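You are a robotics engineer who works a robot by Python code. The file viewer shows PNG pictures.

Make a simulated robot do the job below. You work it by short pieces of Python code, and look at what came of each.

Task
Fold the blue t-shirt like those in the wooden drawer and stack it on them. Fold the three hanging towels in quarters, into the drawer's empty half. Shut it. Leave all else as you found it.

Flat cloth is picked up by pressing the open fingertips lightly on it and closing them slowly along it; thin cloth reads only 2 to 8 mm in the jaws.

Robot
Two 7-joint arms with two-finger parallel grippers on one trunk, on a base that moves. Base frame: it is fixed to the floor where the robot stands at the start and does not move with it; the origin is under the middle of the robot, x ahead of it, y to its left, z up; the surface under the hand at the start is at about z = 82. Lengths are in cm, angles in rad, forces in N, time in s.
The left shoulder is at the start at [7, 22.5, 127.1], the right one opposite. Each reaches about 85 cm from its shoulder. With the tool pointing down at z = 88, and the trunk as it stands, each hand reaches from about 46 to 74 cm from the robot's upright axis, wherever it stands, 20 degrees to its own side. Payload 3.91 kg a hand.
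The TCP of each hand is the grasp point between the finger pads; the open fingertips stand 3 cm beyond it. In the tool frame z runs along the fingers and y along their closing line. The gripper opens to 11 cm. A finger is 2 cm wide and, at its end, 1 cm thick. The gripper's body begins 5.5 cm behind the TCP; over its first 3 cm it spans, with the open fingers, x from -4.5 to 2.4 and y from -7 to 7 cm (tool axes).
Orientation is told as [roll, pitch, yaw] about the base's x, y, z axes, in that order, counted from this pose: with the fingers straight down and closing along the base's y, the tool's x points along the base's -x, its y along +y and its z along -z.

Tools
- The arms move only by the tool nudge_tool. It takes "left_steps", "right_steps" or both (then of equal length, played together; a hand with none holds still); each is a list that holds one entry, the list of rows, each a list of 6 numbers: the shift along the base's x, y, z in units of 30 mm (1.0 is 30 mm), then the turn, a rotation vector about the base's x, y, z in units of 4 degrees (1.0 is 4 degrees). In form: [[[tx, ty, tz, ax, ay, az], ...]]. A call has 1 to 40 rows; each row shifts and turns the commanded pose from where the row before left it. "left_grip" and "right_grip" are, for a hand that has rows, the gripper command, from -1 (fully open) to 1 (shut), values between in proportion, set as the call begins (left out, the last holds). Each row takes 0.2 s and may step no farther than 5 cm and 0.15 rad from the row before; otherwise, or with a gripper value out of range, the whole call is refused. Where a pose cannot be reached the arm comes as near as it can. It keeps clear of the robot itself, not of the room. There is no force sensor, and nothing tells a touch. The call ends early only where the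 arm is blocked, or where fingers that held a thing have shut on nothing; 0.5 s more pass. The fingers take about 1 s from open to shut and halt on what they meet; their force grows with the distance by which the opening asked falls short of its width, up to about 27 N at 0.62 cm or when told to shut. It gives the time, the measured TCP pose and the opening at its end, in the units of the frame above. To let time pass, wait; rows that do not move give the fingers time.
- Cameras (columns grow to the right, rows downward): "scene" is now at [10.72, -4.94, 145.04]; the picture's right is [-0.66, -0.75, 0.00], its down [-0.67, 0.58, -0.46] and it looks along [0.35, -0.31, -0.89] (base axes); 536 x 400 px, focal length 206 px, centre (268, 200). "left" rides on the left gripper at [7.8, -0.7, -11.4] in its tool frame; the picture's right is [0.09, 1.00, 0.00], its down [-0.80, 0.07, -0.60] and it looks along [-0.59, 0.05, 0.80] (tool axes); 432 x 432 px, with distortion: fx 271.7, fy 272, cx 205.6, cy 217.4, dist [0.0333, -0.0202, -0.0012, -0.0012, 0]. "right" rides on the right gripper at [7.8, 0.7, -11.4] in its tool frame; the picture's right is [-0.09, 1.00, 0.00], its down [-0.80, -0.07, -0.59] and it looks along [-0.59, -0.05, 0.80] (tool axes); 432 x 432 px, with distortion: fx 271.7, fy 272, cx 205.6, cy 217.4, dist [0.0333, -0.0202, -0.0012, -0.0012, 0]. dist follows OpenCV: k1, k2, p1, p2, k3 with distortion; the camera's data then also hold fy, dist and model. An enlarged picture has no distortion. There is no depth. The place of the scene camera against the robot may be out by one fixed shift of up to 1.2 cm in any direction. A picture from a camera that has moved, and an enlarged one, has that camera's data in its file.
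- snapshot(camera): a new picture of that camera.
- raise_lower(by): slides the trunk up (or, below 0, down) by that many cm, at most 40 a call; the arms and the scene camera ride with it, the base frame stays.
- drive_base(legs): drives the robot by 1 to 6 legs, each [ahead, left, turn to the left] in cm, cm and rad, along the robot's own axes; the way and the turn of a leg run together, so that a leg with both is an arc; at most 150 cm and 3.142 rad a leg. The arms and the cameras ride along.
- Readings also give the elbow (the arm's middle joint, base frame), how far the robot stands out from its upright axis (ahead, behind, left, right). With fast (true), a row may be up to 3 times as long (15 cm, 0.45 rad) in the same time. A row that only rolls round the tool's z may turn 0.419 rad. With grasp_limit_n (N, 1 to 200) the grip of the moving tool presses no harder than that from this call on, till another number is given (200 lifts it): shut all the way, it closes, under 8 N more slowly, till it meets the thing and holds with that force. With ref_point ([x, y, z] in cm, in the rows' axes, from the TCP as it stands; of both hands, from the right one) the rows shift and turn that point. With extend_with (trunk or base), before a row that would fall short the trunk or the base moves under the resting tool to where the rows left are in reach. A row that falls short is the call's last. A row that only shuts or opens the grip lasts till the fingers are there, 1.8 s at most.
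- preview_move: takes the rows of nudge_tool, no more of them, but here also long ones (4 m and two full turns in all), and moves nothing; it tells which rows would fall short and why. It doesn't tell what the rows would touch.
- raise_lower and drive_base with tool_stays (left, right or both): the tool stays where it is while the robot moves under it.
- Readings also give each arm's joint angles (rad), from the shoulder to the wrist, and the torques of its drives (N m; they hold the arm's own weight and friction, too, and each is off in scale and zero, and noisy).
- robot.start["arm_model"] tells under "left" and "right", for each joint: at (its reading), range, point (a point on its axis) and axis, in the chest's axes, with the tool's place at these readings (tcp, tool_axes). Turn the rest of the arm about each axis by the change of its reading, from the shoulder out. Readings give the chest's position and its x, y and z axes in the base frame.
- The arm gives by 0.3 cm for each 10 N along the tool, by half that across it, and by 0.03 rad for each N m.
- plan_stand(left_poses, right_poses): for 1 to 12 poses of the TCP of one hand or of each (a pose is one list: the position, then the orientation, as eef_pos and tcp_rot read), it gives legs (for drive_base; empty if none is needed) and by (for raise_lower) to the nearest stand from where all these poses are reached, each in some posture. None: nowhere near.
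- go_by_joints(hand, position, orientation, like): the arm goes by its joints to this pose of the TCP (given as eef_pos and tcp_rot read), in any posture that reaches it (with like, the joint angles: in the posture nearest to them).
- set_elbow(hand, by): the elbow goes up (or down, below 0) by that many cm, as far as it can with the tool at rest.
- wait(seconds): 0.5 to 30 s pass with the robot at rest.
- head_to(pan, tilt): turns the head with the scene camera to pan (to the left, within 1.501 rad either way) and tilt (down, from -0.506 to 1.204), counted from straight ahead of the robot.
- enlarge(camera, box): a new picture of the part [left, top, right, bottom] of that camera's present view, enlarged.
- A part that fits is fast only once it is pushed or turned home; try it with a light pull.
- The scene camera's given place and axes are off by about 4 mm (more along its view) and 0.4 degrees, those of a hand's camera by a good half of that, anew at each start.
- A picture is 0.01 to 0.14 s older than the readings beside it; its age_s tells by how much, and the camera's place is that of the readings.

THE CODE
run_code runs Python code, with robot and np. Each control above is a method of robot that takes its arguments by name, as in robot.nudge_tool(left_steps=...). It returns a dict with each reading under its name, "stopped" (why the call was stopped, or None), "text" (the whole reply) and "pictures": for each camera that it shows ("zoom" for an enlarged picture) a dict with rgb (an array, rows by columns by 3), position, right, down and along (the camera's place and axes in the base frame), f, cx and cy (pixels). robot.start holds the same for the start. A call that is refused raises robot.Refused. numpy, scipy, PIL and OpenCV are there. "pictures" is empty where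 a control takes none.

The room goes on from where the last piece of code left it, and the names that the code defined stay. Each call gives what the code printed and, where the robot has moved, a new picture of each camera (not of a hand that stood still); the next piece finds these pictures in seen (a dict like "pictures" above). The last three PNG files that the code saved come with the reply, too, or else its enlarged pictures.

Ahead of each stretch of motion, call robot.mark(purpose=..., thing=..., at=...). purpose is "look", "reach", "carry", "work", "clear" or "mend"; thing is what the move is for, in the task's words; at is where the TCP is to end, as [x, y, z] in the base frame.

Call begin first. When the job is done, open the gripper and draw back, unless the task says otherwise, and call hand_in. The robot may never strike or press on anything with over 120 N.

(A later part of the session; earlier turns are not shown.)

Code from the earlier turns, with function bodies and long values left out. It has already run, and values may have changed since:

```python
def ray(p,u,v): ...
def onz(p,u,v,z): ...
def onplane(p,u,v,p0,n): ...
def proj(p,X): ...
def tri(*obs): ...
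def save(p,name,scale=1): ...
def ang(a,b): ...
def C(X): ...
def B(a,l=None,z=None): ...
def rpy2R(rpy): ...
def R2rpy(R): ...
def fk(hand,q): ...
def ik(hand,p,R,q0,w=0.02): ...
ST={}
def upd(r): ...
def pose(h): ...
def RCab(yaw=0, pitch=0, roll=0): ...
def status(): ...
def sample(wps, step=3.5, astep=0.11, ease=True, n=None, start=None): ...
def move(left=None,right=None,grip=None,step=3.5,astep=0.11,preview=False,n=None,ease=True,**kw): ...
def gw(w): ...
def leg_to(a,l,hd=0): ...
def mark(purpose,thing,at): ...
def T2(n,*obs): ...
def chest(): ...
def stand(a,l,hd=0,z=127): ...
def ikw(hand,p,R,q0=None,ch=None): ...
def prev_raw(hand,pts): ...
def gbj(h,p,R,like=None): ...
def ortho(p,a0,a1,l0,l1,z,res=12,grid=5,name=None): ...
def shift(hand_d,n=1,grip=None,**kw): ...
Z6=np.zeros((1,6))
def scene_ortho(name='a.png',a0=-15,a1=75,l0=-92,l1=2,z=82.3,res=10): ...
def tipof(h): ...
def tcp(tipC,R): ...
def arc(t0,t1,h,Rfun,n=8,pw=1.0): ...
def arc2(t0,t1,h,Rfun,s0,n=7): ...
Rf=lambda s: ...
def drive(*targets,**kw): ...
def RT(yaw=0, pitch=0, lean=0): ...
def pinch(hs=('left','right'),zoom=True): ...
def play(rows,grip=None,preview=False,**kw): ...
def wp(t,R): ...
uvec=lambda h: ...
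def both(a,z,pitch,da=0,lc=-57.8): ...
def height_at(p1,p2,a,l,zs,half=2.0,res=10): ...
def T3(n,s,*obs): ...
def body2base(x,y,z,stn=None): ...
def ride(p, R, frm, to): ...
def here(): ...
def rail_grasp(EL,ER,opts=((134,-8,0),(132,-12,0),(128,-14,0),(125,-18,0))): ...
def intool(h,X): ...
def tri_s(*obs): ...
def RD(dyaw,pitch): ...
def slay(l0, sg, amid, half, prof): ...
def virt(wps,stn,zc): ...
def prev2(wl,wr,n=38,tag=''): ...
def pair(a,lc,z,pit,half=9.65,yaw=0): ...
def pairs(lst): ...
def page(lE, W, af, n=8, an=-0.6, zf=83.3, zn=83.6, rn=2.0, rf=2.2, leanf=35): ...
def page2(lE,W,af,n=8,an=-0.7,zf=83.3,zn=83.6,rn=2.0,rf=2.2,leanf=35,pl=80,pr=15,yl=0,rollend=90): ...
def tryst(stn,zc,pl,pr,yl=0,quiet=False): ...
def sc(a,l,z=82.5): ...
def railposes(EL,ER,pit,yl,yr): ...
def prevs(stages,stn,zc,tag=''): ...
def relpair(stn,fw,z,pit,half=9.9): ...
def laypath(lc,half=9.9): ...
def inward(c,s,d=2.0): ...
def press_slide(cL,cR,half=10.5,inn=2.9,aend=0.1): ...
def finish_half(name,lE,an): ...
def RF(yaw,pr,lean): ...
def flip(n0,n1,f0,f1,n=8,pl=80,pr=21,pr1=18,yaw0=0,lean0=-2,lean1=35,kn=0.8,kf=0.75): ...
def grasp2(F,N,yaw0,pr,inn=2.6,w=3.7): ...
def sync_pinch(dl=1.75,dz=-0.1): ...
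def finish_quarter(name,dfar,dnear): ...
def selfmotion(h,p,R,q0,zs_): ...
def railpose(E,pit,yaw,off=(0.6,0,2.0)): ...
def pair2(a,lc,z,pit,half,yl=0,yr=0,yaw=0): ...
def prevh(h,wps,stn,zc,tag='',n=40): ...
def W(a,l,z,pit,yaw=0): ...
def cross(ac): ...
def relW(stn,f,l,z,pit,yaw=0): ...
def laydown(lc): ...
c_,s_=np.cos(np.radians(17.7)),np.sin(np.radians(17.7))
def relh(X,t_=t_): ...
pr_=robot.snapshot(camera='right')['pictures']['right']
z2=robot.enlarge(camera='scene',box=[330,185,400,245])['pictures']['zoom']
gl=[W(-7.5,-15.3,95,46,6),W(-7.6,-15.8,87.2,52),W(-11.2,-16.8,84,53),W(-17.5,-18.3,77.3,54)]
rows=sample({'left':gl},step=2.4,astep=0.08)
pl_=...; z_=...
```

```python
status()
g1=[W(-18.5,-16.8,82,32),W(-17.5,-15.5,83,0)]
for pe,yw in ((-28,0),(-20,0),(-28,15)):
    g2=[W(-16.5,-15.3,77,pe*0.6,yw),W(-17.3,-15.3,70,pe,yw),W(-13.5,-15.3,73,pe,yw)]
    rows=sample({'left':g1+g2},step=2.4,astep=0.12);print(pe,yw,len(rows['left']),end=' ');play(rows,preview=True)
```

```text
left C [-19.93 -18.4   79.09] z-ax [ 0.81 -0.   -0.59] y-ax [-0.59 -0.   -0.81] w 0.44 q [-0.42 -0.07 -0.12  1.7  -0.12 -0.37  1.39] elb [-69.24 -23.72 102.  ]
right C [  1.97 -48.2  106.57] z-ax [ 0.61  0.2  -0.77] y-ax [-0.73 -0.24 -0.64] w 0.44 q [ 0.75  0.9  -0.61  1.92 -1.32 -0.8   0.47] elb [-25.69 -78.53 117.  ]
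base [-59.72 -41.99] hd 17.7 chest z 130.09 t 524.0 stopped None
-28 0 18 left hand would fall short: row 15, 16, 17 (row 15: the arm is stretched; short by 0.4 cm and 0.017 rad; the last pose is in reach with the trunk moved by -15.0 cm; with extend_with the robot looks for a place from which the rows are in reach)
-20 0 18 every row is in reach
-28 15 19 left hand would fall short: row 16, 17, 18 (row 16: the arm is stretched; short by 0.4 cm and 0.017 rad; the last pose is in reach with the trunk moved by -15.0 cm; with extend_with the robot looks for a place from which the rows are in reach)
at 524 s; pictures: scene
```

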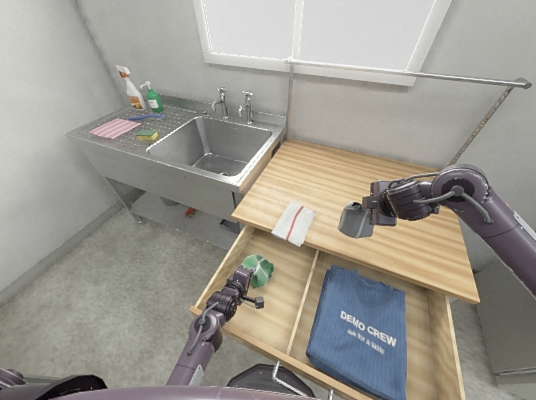

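```python
g1=[W(-18.5,-16.8,82,32),W(-17,-15.5,83.5,-5)]
rows=sample({'left':g1},step=1.6,astep=0.1)
if 'every row' in play(rows,preview=True)['text']:
    mark('mend','green towel',g1[-1][0])
    play(rows)
    print(tipof('left'),ST['left_width'],ST['stopped'])
    pl_=robot.snapshot(camera='left')['pictures']['left'];save(pl_,'a.png',2)
    z_=robot.enlarge(camera='scene',box=[190,225,320,322])['pictures']['zoom'];save(z_,'b.png',2)
```

```text
every row is in reach
[-17.02 -15.46  83.51] 0.44 None
at 527 s; pictures: scene, left, a.png, b.png
```

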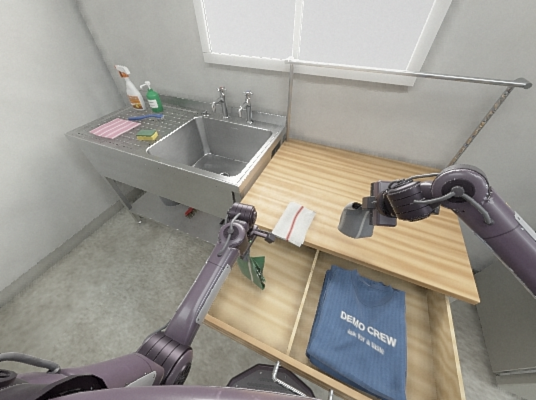

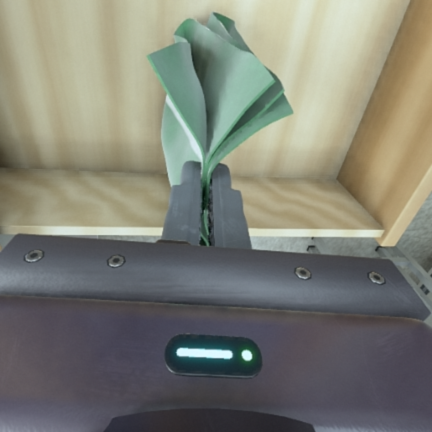

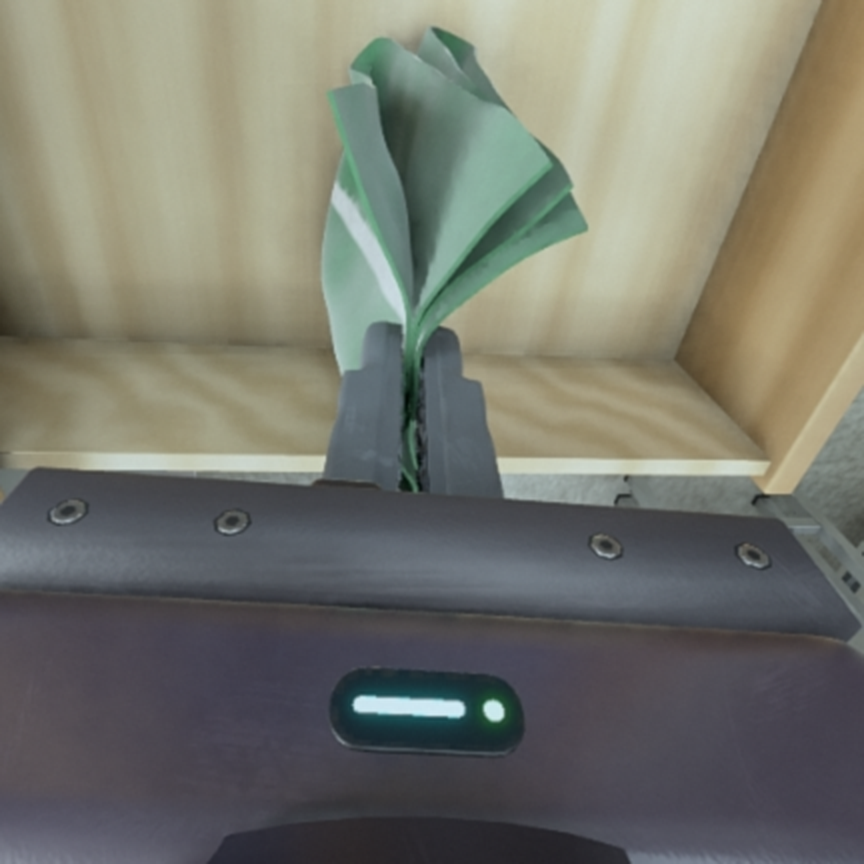

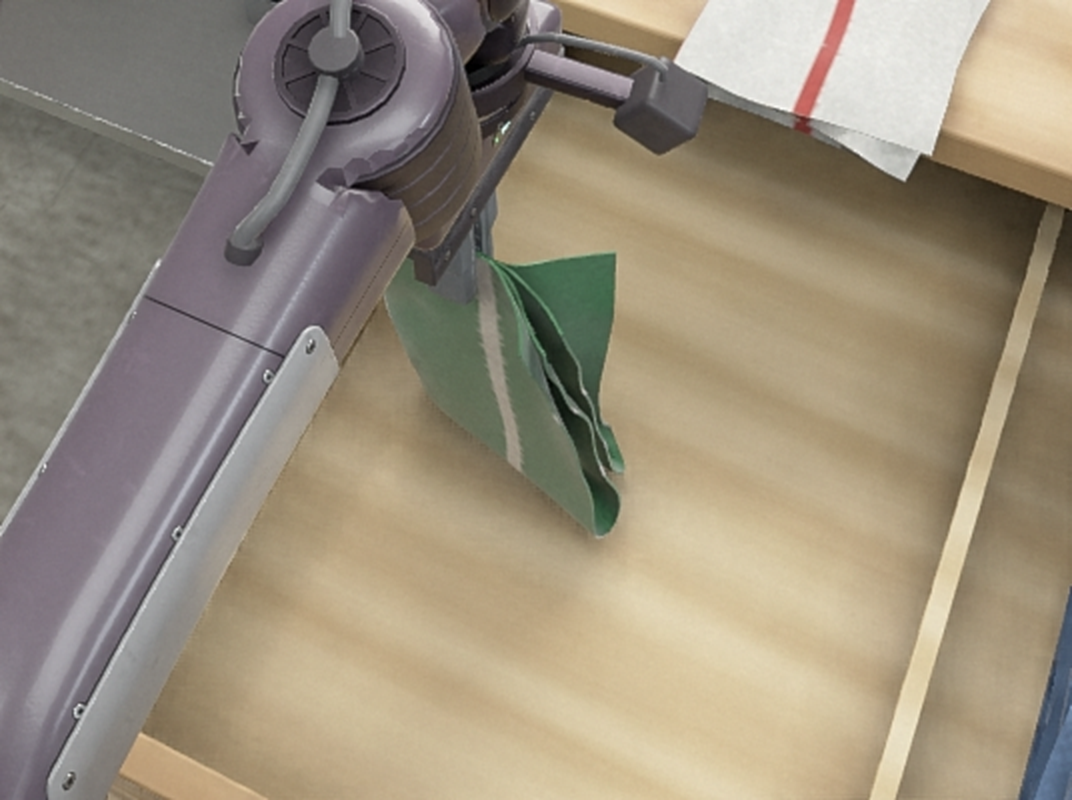

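```python
for nm,(u,v) in {'right':(600,537),'right2':(620,470),'stripe':(521,473),'left':(440,408),'left2':(415,365)}.items():
    print(nm,C(onz(z_,u/2,v/2,68.4)))
print(T2('right nose',(z_,600,537),(pl_,437,27)),T2('right nose2',(z_,620,470),(pl_,385,38)))
print(T2('far flap corner',(z_,615,253),(pl_,330,92)))
print('stripe top side',C(onz(pl_,335/2,185/2,72)),C(onz(pl_,335/2,185/2,69)))
```

```text
right [-19.2  -22.64  68.4 ]
right2 [-15.92 -22.21  68.4 ]
stripe [-17.96 -17.86  68.4 ]
left [-16.64 -12.71  68.4 ]
left2 [-15.16 -10.48  68.4 ]
right nose [-18.9  -22.89  67.88] [0.36 0.36]
right nose2 [-16.45 -22.58  69.94] [0.1 0.1]
[-18.9  -22.89  67.88] [-16.45 -22.58  69.94]
far flap corner [-14.84 -21.96  87.42] [0.2 0.2]
[-14.84 -21.96  87.42]
stripe top side [-14.43 -17.43  72.  ] [-14.35 -16.77  69.  ]
at 527 s; pictures: none, as the robot has not moved
```

```python
g1=[W(-13,-15.4,83,10),W(-10.8,-15.3,80,12),W(-11.5,-15.3,76.5,-2)]
rows=sample({'left':g1},step=1.6,astep=0.08)
if 'every row' in play(rows,preview=True)['text']:
    mark('carry','green towel',g1[-1][0])
    play(rows)
    print(tipof('left'),ST['left_width'],ST['stopped'])
    pl_=robot.snapshot(camera='left')['pictures']['left'];save(pl_,'a.png',2)
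    z_=robot.enlarge(camera='scene',box=[190,225,320,322])['pictures']['zoom'];save(z_,'b.png',2)
```

```text
every row is in reach
[-11.47 -15.31  76.46] 0.44 None
at 531 s; pictures: scene, left, a.png, b.png
```

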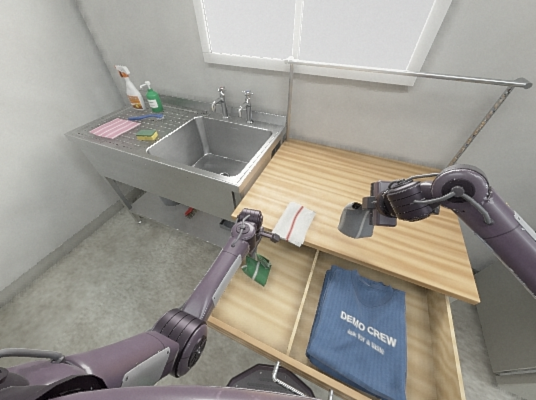

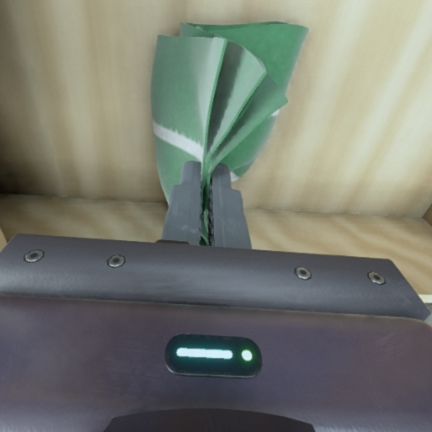

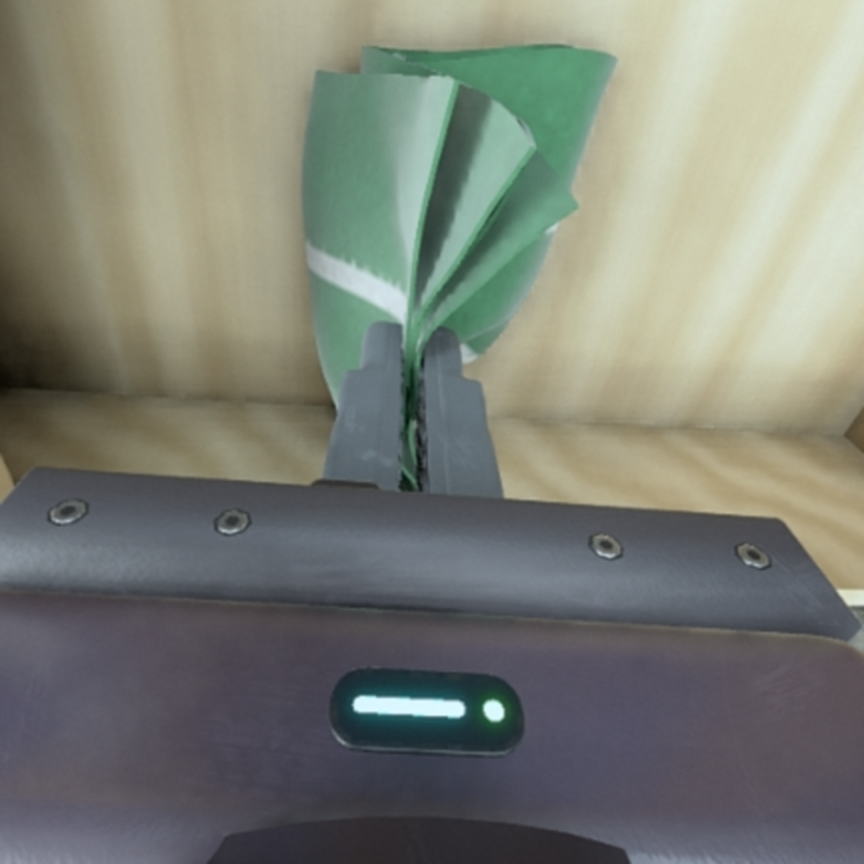

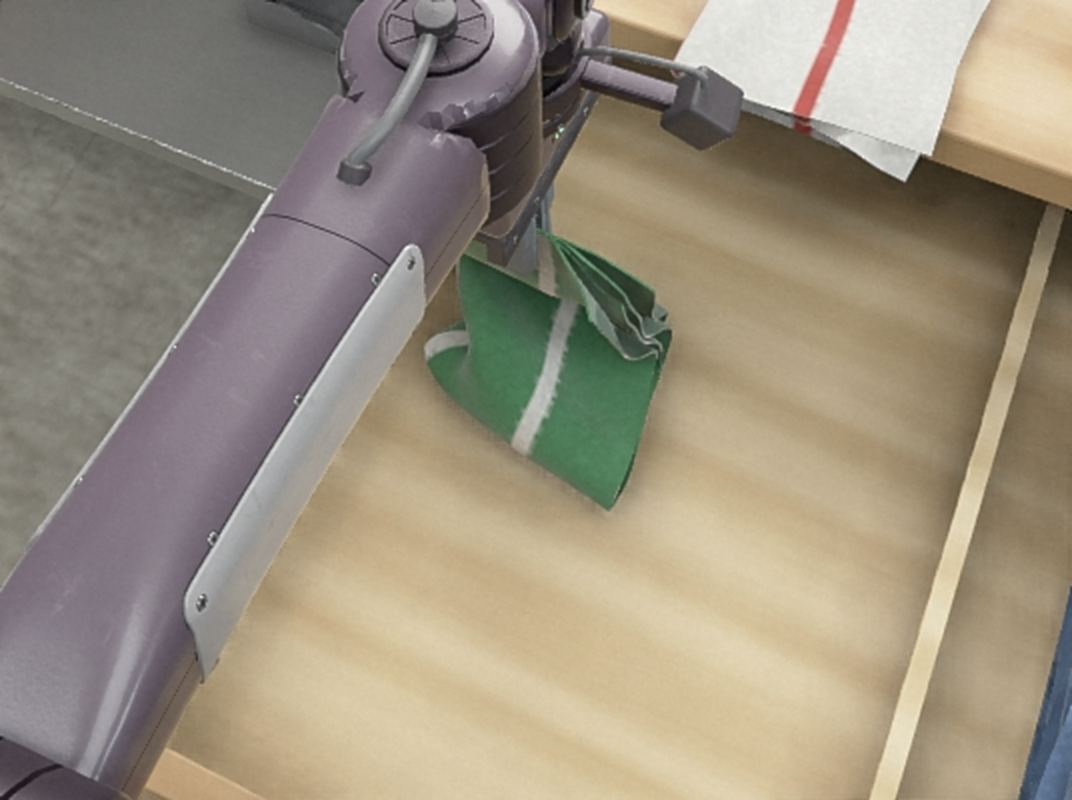

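```python
g1=[W(-14.5,-15.3,82.5,-6),W(-20,-15.0,86.8,-4),W(-29,-14.6,86.8,-2),W(-33,-14.5,86.3,-2)]
def tipover(a0,lc,pe,R_=16.3,yaw=0,zend=70.3):
    out=[]
    for ang in (14,32,52,70):
        out.append(W(a0+R_*np.sin(np.radians(ang)),lc,68+R_*np.cos(np.radians(ang)),-min(ang*0.9,-pe),yaw))
    out.append(W(a0+R_,lc,zend,pe,yaw));return out
for pe in(-20,-25,-30):
    rows=sample({'left':g1+tipover(-33.8,-14.5,pe)},step=2.4,astep=0.12);print(pe,len(rows['left']),end=' ');play(rows,preview=True)
```

```text
-20 25 every row is in reach
-25 25 left hand would fall short: row 16, 17, 18 (row 16: joint 6 at its end (1 is at the shoulder); short by 1.0 cm and 0.035 rad; another posture of the arm reaches the last pose; with extend_with the robot looks for a place from which the rows are in reach)
-30 25 left hand would fall short: row 16, 17, 18 (row 16: joint 6 at its end (1 is at the shoulder); short by 1.5 cm and 0.07 rad; the last pose is in reach with the trunk moved by -15.0 cm; with extend_with the robot looks for a place from which the rows are in reach)
at 531 s; pictures: scene
```

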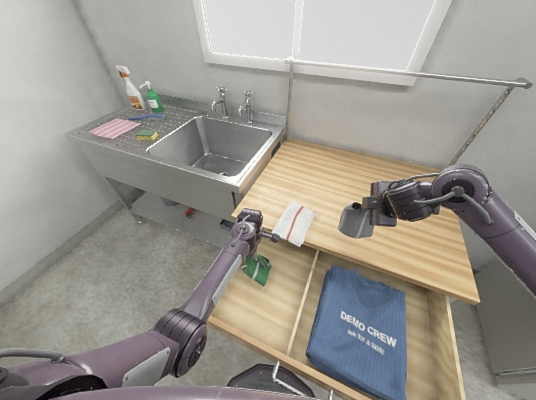

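```python
g1=[W(-14.5,-15.3,82.5,-6),W(-20,-15.0,86.8,-4),W(-28.5,-14.6,86.8,-2),W(-32,-14.3,86.2,-2)]
rows=sample({'left':g1},step=2.2,astep=0.08)
if 'every row' in play(rows,preview=True)['text']:
    mark('mend','green towel',g1[-1][0])
    play(rows)
    print(tipof('left'),ST['left_width'],ST['stopped'])
    pl_=robot.snapshot(camera='left')['pictures']['left'];save(pl_,'a.png',2)
    z_=robot.enlarge(camera='scene',box=[180,245,310,342])['pictures']['zoom'];save(z_,'b.png',2)
```

```text
every row is in reach
[-31.95 -14.28  86.27] 0.44 None
at 535 s; pictures: scene, left, a.png, b.png
```

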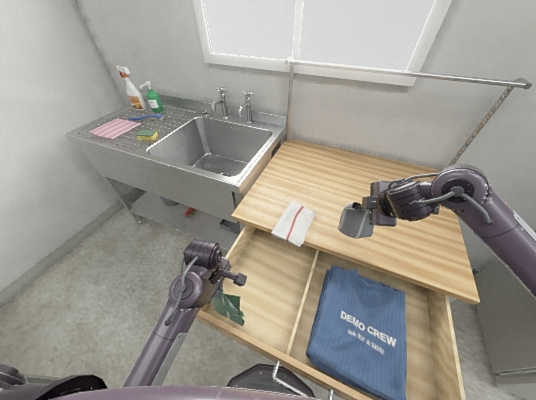

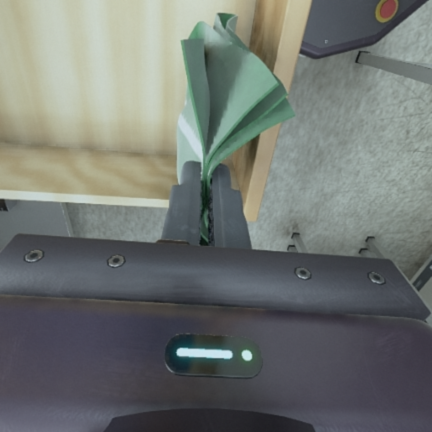

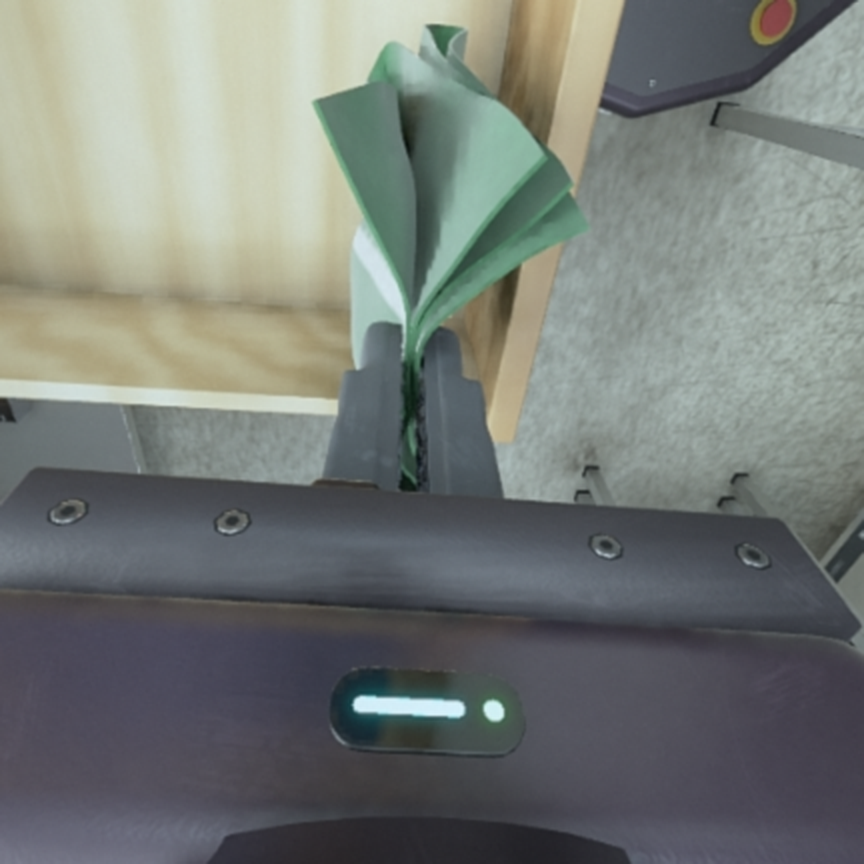

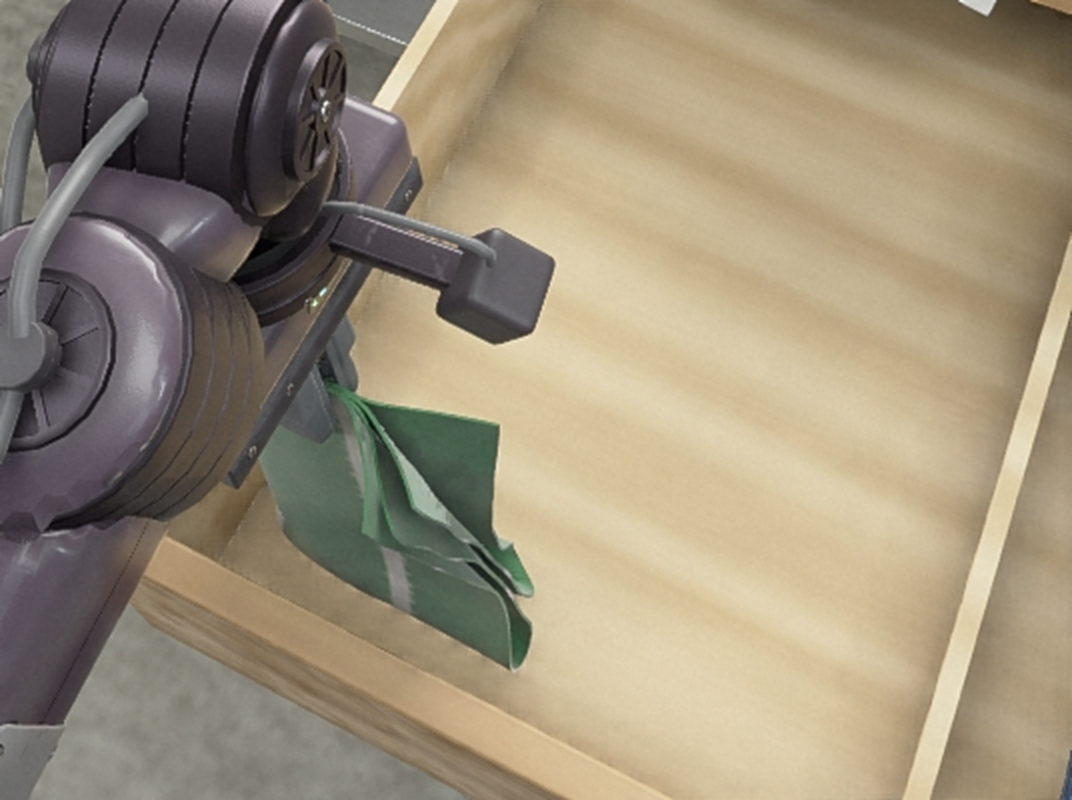

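```python
print(T2('nose near',(z_,514,668),(pl_,443,25)))
lc=-14.6
for pe in(-27,-24,-20):
    g2=[W(-30.8,lc,84.2,-7),W(-26,lc,81.8,-16),W(-21,lc,77.5,-21),W(-18,lc,73.3,pe+2),W(-17.2,lc,70.6,pe)]
    rows=sample({'left':g2},step=1.8,astep=0.08)
    if 'every row' in play(rows,preview=True)['text']:
        mark('carry','green towel',g2[-1][0])
        play(rows)
        print(pe,tipof('left'),ST['left_width'],ST['stopped'])
        pl_=robot.snapshot(camera='left')['pictures']['left'];save(pl_,'a.png',2)
        z_=robot.enlarge(camera='scene',box=[180,245,310,342])['pictures']['zoom'];save(z_,'b.png',2)
        break
```

```text
nose near [-33.35 -21.84  70.56] [0.34 0.34]
[-33.35 -21.84  70.56]
every row is in reach
-27 [-16.99 -14.63  70.42] 0.44 None
at 539 s; pictures: scene, left, a.png, b.png
```

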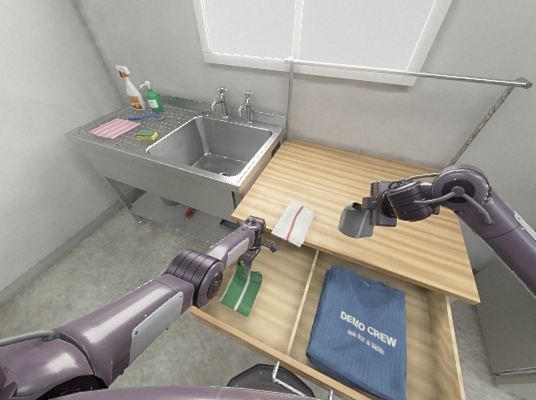

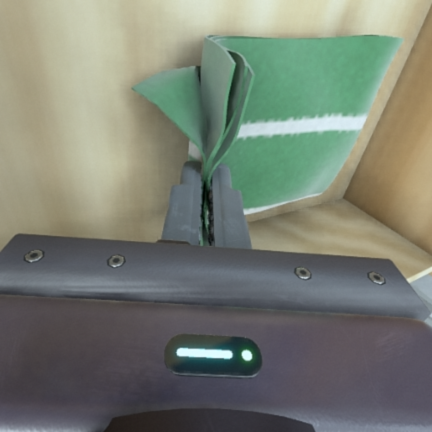

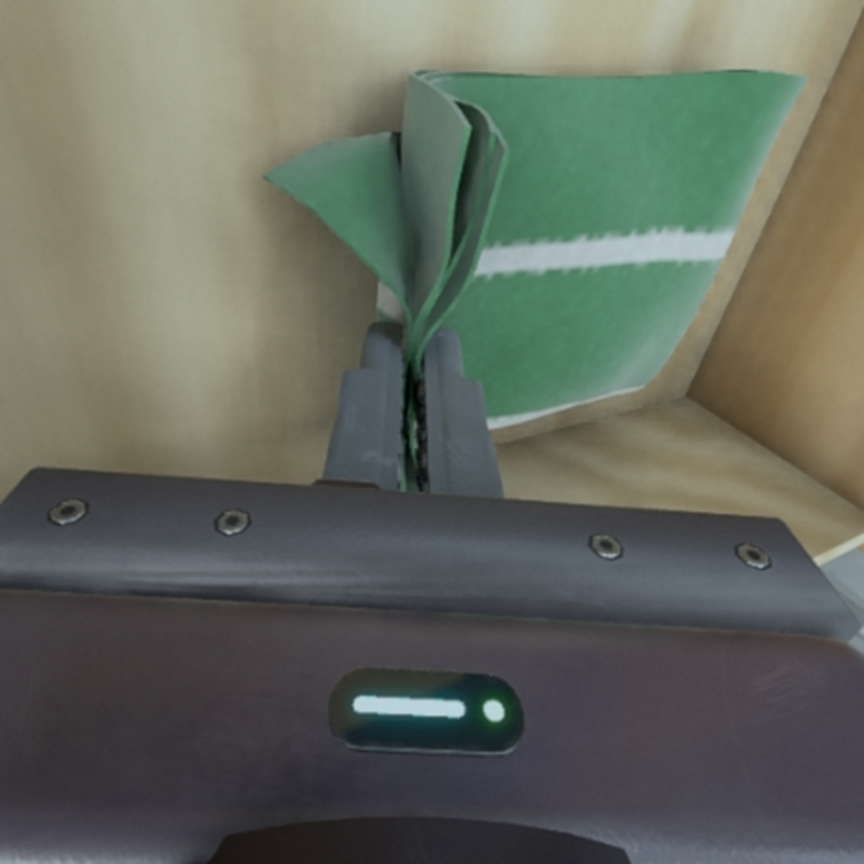

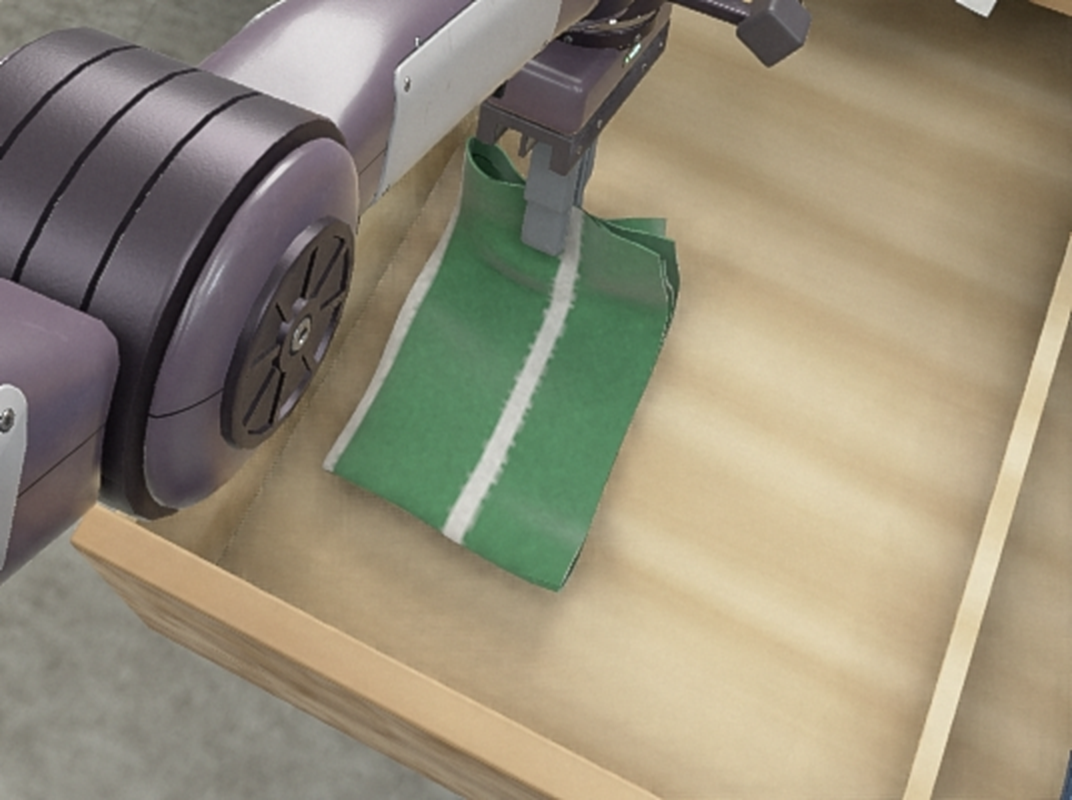

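```python
g=[W(-15,-14.9,69.9,-22),W(-12.4,-15.2,69.9,-12),W(-12.5,-15.5,76,-4)]
rows=sample({'left':g},step=1.4,astep=0.08)
if 'every row' in play(rows,preview=True)['text']:
    mark('clear','green towel',g[-1][0])
    play({'left':Z6},grip={'left':gw(2.0)})
    play(rows)
    print(tipof('left'),ST['left_width'],ST['stopped'])
    pl_=robot.snapshot(camera='left')['pictures']['left'];save(pl_,'a.png',2)
    z_=robot.enlarge(camera='scene',box=[190,235,320,332])['pictures']['zoom'];save(z_,'b.png',2)
```

```text
every row is in reach
[-12.79 -15.51  76.17] 2.04 None
at 543 s; pictures: scene, left, a.png, b.png
```

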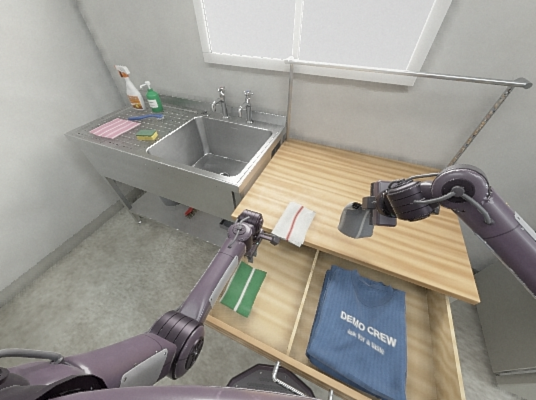

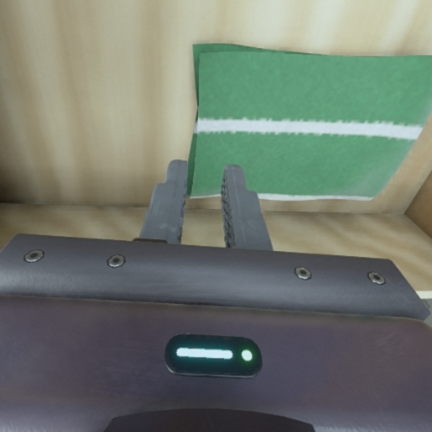

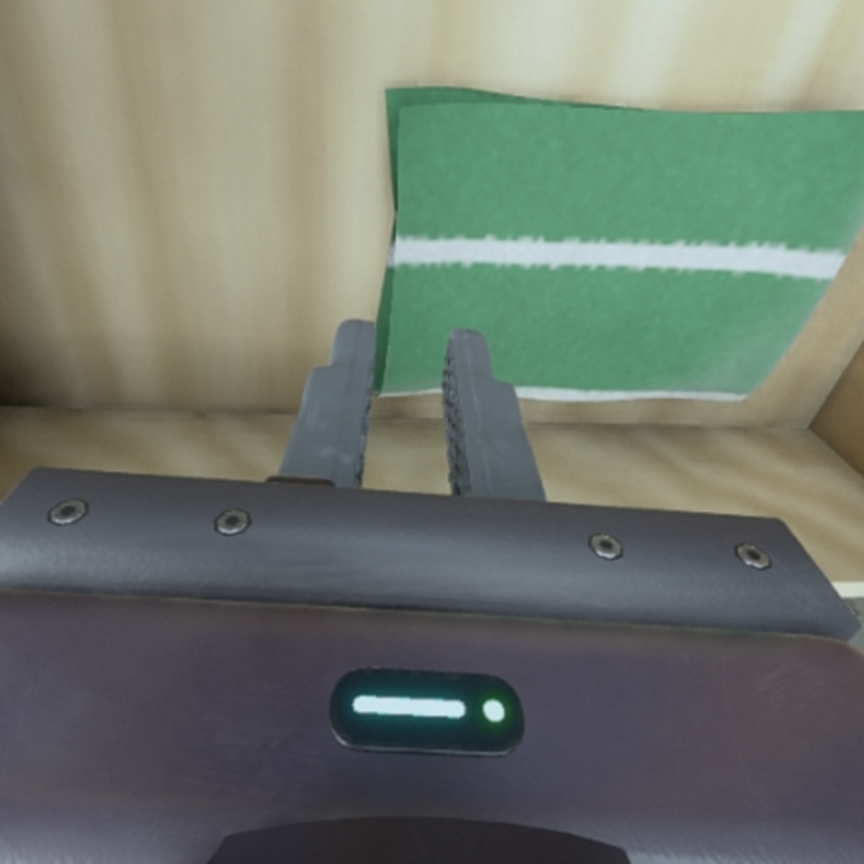

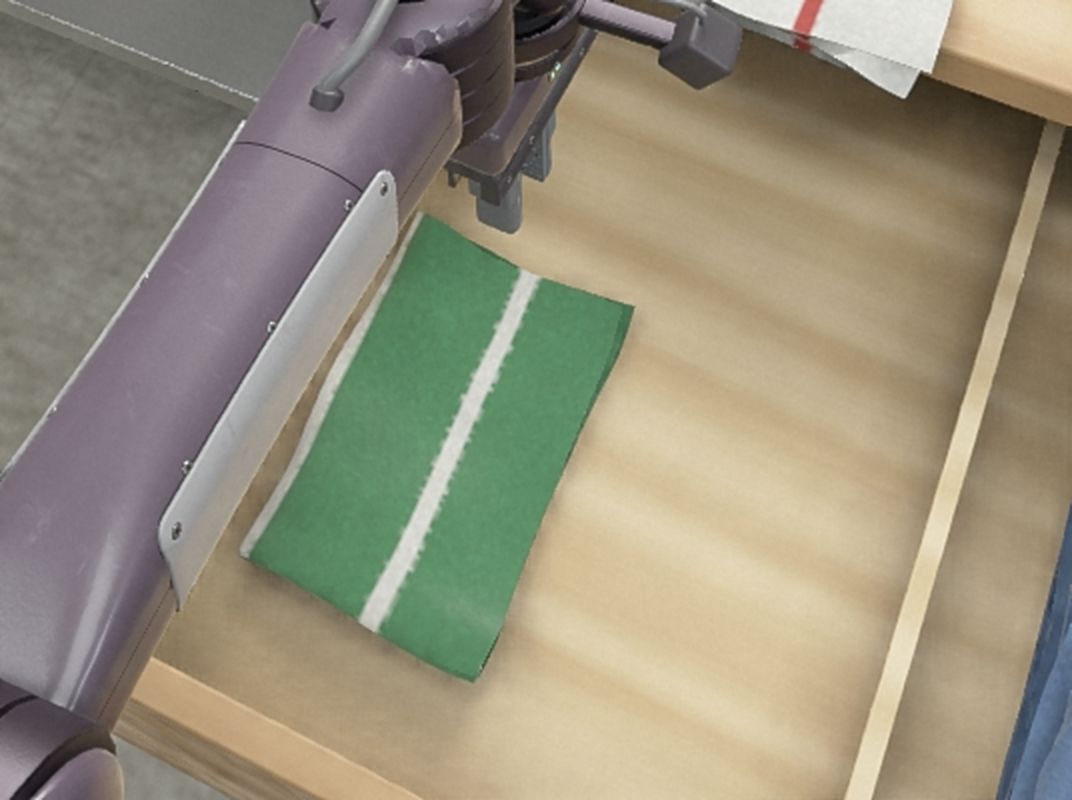

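```python
for nm,(u,v,z) in {'open L':(424,214,69.5),'open R':(634,307,68.6),'closed L':(241,555,70),'closed R':(476,682,69)}.items():
    print(nm,C(onz(z_,u/2,v/2,z)))
print(T2('open R',(z_,634,307),(pl_,386,89)),T2('closed L',(z_,241,555),(pl_,742,400)),T2('open L',(z_,424,214),(pl_,380,393)))
status()
```

```text
open L [-12.12  -9.48  69.5 ]
open R [-12.   -21.26  68.6 ]
closed L [-30.05 -10.05  70.  ]
closed R [-30.21 -21.81  69.  ]
open R [-11.97 -21.32  68.54] [0.07 0.07]
closed L [-29.95  -9.95  69.31] [0.12 0.12]
open L [-12.23  -9.65  69.44] [0.2 0.2]
[-11.97 -21.32  68.54] [-29.95  -9.95  69.31] [-12.23  -9.65  69.44]
left C [-12.56 -15.52  79.16] z-ax [-0.07  0.   -1.  ] y-ax [-1.    0.    0.07] w 2.04 q [ 0.37 -0.09 -0.24  1.12 -0.01 -1.57  1.53] elb [-47.24 -17.44 103.  ]
right C [  1.97 -48.21 106.56] z-ax [ 0.61  0.2  -0.77] y-ax [-0.73 -0.24 -0.64] w 0.44 q [ 0.75  0.91 -0.6   1.92 -1.33 -0.8   0.47] elb [-25.74 -78.62 117.1 ]
base [-59.72 -41.99] hd 17.7 chest z 130.13 t 542.9 stopped None
at 543 s; pictures: none, as the robot has not moved
```

```python
def plate(a0,lc,pe=-27,yaw=0):
    # closed end hangs below tips at (a0,lc); tip over along the yaw direction
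    c,s=np.cos(np.radians(yaw)),np.sin(np.radians(yaw))
    return [W(a0+d*c,lc+d*s,z,p,yaw) for d,z,p in ((1.2,84.2,-7),(6,81.8,-16),(11,77.5,-21),(14,73.3,pe+2),(14.8,70.6,pe))]
awayL=[W(-13,-13,84,18),W(-12,-9,90,45),W(-10,-7,91,58)]
lcR=-29.3
for nm,mid in {'a':[W(-4,-42,103,28,12),W(-18,-34,95,10,5)],'b':[W(-6,-44,102,30,25),W(-20,-36,93,12,12)]}.items():
  for pe in (-27,-20):
    gr=mid+[W(-30.5,lcR,86.8,-2)]+plate(-32,lcR,pe)+[W(-12.4,lcR,69.9,-12),W(-12.5,lcR,76,-4)]
    gl=awayL+[awayL[-1]]*(len(gr)-3)
    prev2(gl,gr,n=40,tag=nm+str(pe))
# white crosswise
for pe in(-27,-20):
    gl=[W(-11,-21,82,45),W(-7,-25.5,82.8,80),W(-0.8,-25.5,82.1,80),W(-1,-25,92,50),W(-3,-22,101,22,-20),W(-6.5,-15,96,5,-65),W(-6.5,-12,86.5,-2,-90)]+plate(-6.5,-11.5,pe,-90)+[W(-6.5,-31,69.9,-12,-90),W(-7,-31,78,-4,-90)]
    gr=[W(0,-60,100,45,10)]*len(gl)
    prev2(gl,gr,n=40,tag='white'+str(pe))
```

```text
a-27 23 right hand would fall short: row 19 (row 19: joint 3 at its end ; short by 0.9 cm and 0.017 rad
a-20 22 every row is in reach
b-27 22 right hand would fall short: row 18 (row 18: joint 3 at its end ; short by 0.6 cm and 0.0 rad
b-20 22 every row is in reach
white-27 25 left hand would fall short: row 13, 14, 15, 16, 17, 18, 19, 20, 22, 23, 24, 25 (row 13: the arm would meet the robot's body; short by 2.0 cm and 0.157 rad
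white-20 26 left hand would fall short: row 14, 15, 16, 17, 18, 19, 20, 21, 22, 23, 24, 25, 26 (row 14: the arm would meet the robot's body; short by 1.6 cm and 0.157 rad
at 543 s; pictures: scene
```

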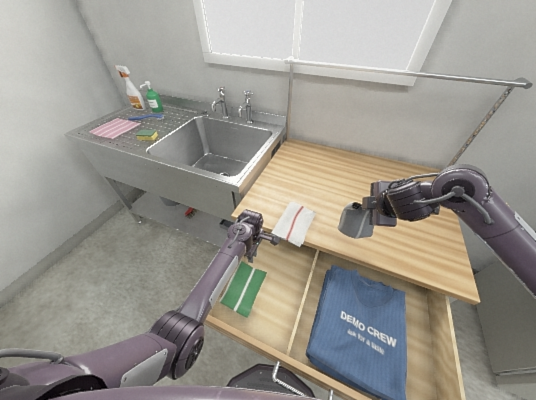

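```python
gr=[W(-4,-42,103,28,12),W(-18,-34,95,10,5),W(-29,lcR-0.5,88,-1),W(-32,lcR,86.3,-2)]
gl=[W(-13,-13,84,18),W(-12,-9.5,89,42),W(-10.5,-8,90,56),W(-10,-8,90,60)]
rows=sample({'left':gl,'right':gr},step=2.8,astep=0.1)
if 'every row' in play(rows,preview=True)['text']:
    mark('carry','grey towel',gr[-1][0])
    play(rows)
    status();print(tipof('right'))
    pr_=robot.snapshot(camera='right')['pictures']['right'];save(pr_,'a.png',2)
    z_=robot.enlarge(camera='scene',box=[205,260,335,357])['pictures']['zoom'];save(z_,'b.png',2)
```

```text
every row is in reach
left C [-12.55  -7.99  91.43] z-ax [ 0.87 -0.   -0.5 ] y-ax [-0.5  -0.   -0.87] w 2.04 q [-0.17 -0.03  0.12  1.82 -0.45 -0.6   1.6 ] elb [-62.72 -19.87 100.2 ]
right C [-31.91 -29.22  89.34] z-ax [-0.03 -0.   -1.  ] y-ax [-1.   -0.    0.03] w 0.44 q [ 1.46  0.07 -1.96  1.82 -1.2  -0.18  2.04] elb [-17.9  -52.42 126.  ]
base [-59.72 -41.99] hd 17.7 chest z 130.11 t 548.2 stopped None
[-32.01 -29.24  86.34]
at 549 s; pictures: scene, right, left, a.png, b.png
```

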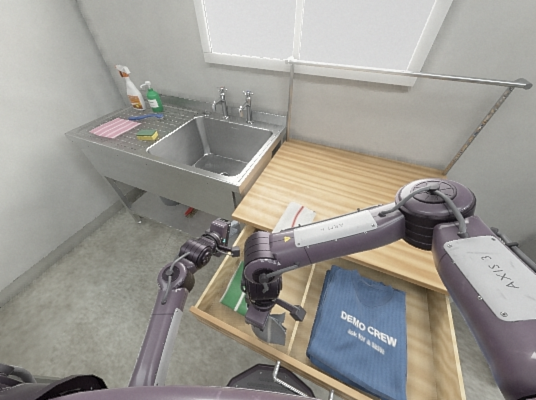

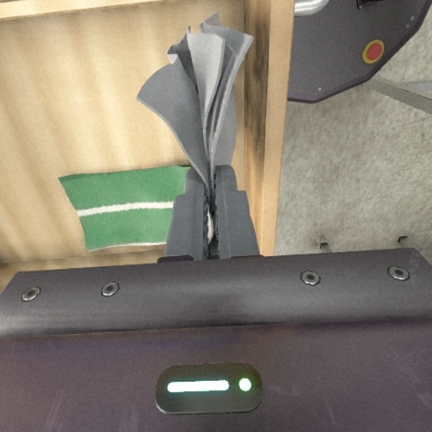

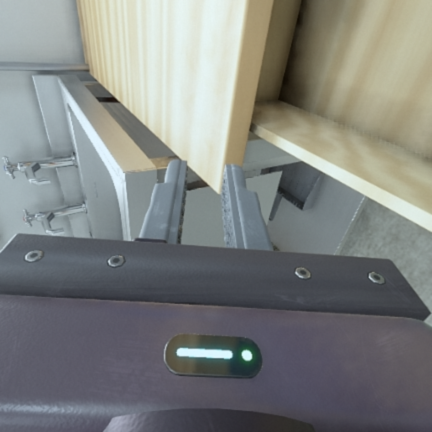

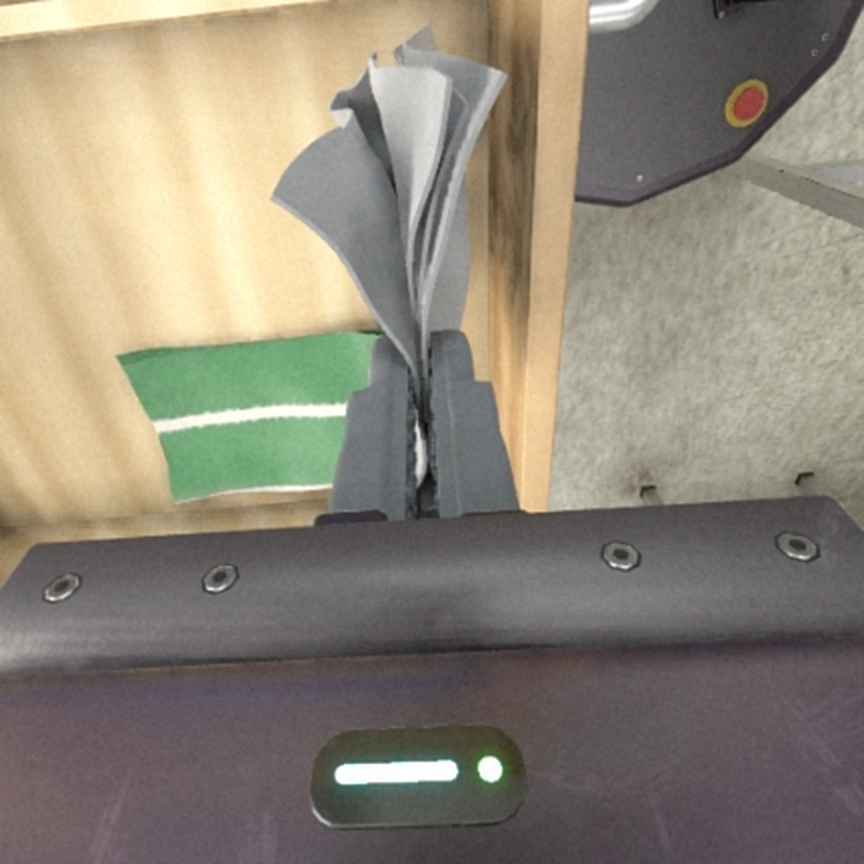

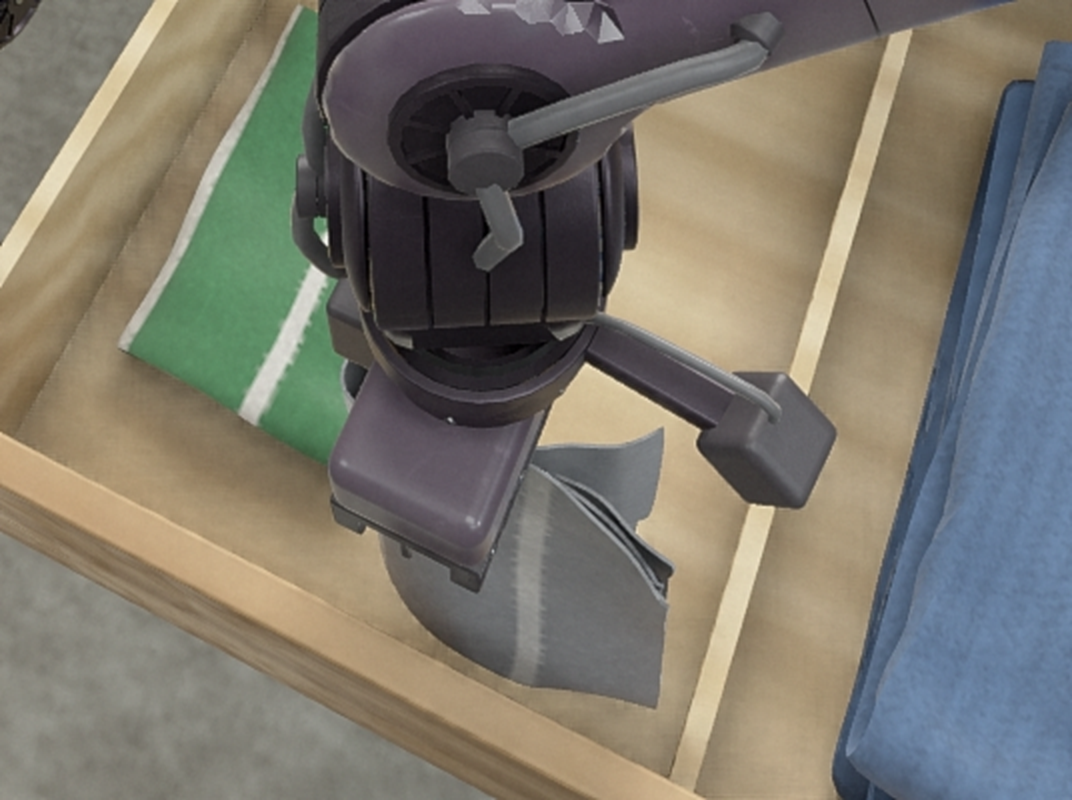

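```python
T2('right corner',(z_,657,707),(pr_,430,27));T2('stripe',(z_,527,684),(pr_,466,195))
print(C(onz(z_,527/2,684/2,70)),C(onz(z_,385/2,560/2,70)))
for pe in(-27,-24,-21):
    g2=plate(-32.2,lcR,pe)+[W(-15,lcR,69.9,pe+5),W(-12.4,lcR,69.9,-12),W(-12.5,lcR,76,-4)]
    rows=sample({'right':g2},step=1.8,astep=0.08);print(pe,end=' ');play(rows,preview=True)
```

```text
right corner [-33.67 -36.77  74.13] [0.21 0.21]
stripe [-34.97 -31.59  76.  ] [0.44 0.44]
[-34.31 -31.59  70.  ] [-32.73 -24.55  70.  ]
-27 right hand would fall short: row 15 (row 15: joint 3 at its end (1 is at the shoulder); short by 0.8 cm and 0.0 rad; another posture of the arm reaches the last pose; with extend_with the robot looks for a place from which the rows are in reach)
-24 every row is in reach
-21 every row is in reach
at 549 s; pictures: scene
```

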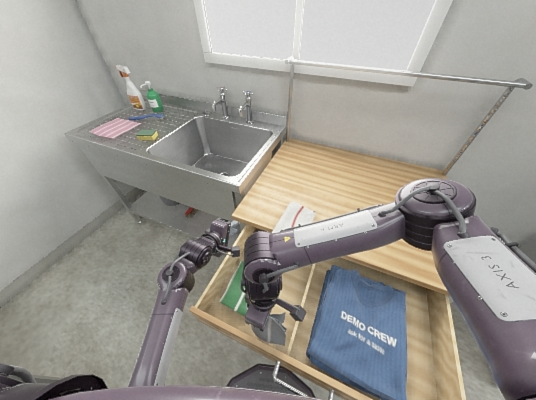

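```python
g2=plate(-32.2,lcR,-24)
rows=sample({'right':g2},step=1.8,astep=0.08)
if 'every row' in play(rows,preview=True)['text']:
    mark('carry','grey towel',g2[-1][0])
    play(rows)
    print(tipof('right'),ST['right_width'],ST['stopped']);status()
    pr_=robot.snapshot(camera='right')['pictures']['right'];save(pr_,'a.png',2)
    z_=robot.enlarge(camera='scene',box=[205,250,335,347])['pictures']['zoom'];save(z_,'b.png',2)
```

```text
every row is in reach
[-17.4  -29.41  70.58] 0.44 None
left C [-12.56  -7.96  91.43] z-ax [ 0.87 -0.   -0.5 ] y-ax [-0.5  -0.   -0.87] w 2.04 q [-0.17 -0.03  0.12  1.82 -0.45 -0.6   1.6 ] elb [-62.85 -19.91 100.2 ]
right C [-16.18 -29.41  73.32] z-ax [-0.41  0.   -0.91] y-ax [-0.91  0.    0.41] w 0.44 q [ 1.07 -0.26 -2.44  0.36 -0.94  0.81  1.23] elb [-25.84 -45.16 115.1 ]
base [-59.72 -41.99] hd 17.7 chest z 130.11 t 552.9 stopped None
at 553 s; pictures: scene, right, a.png, b.png
```

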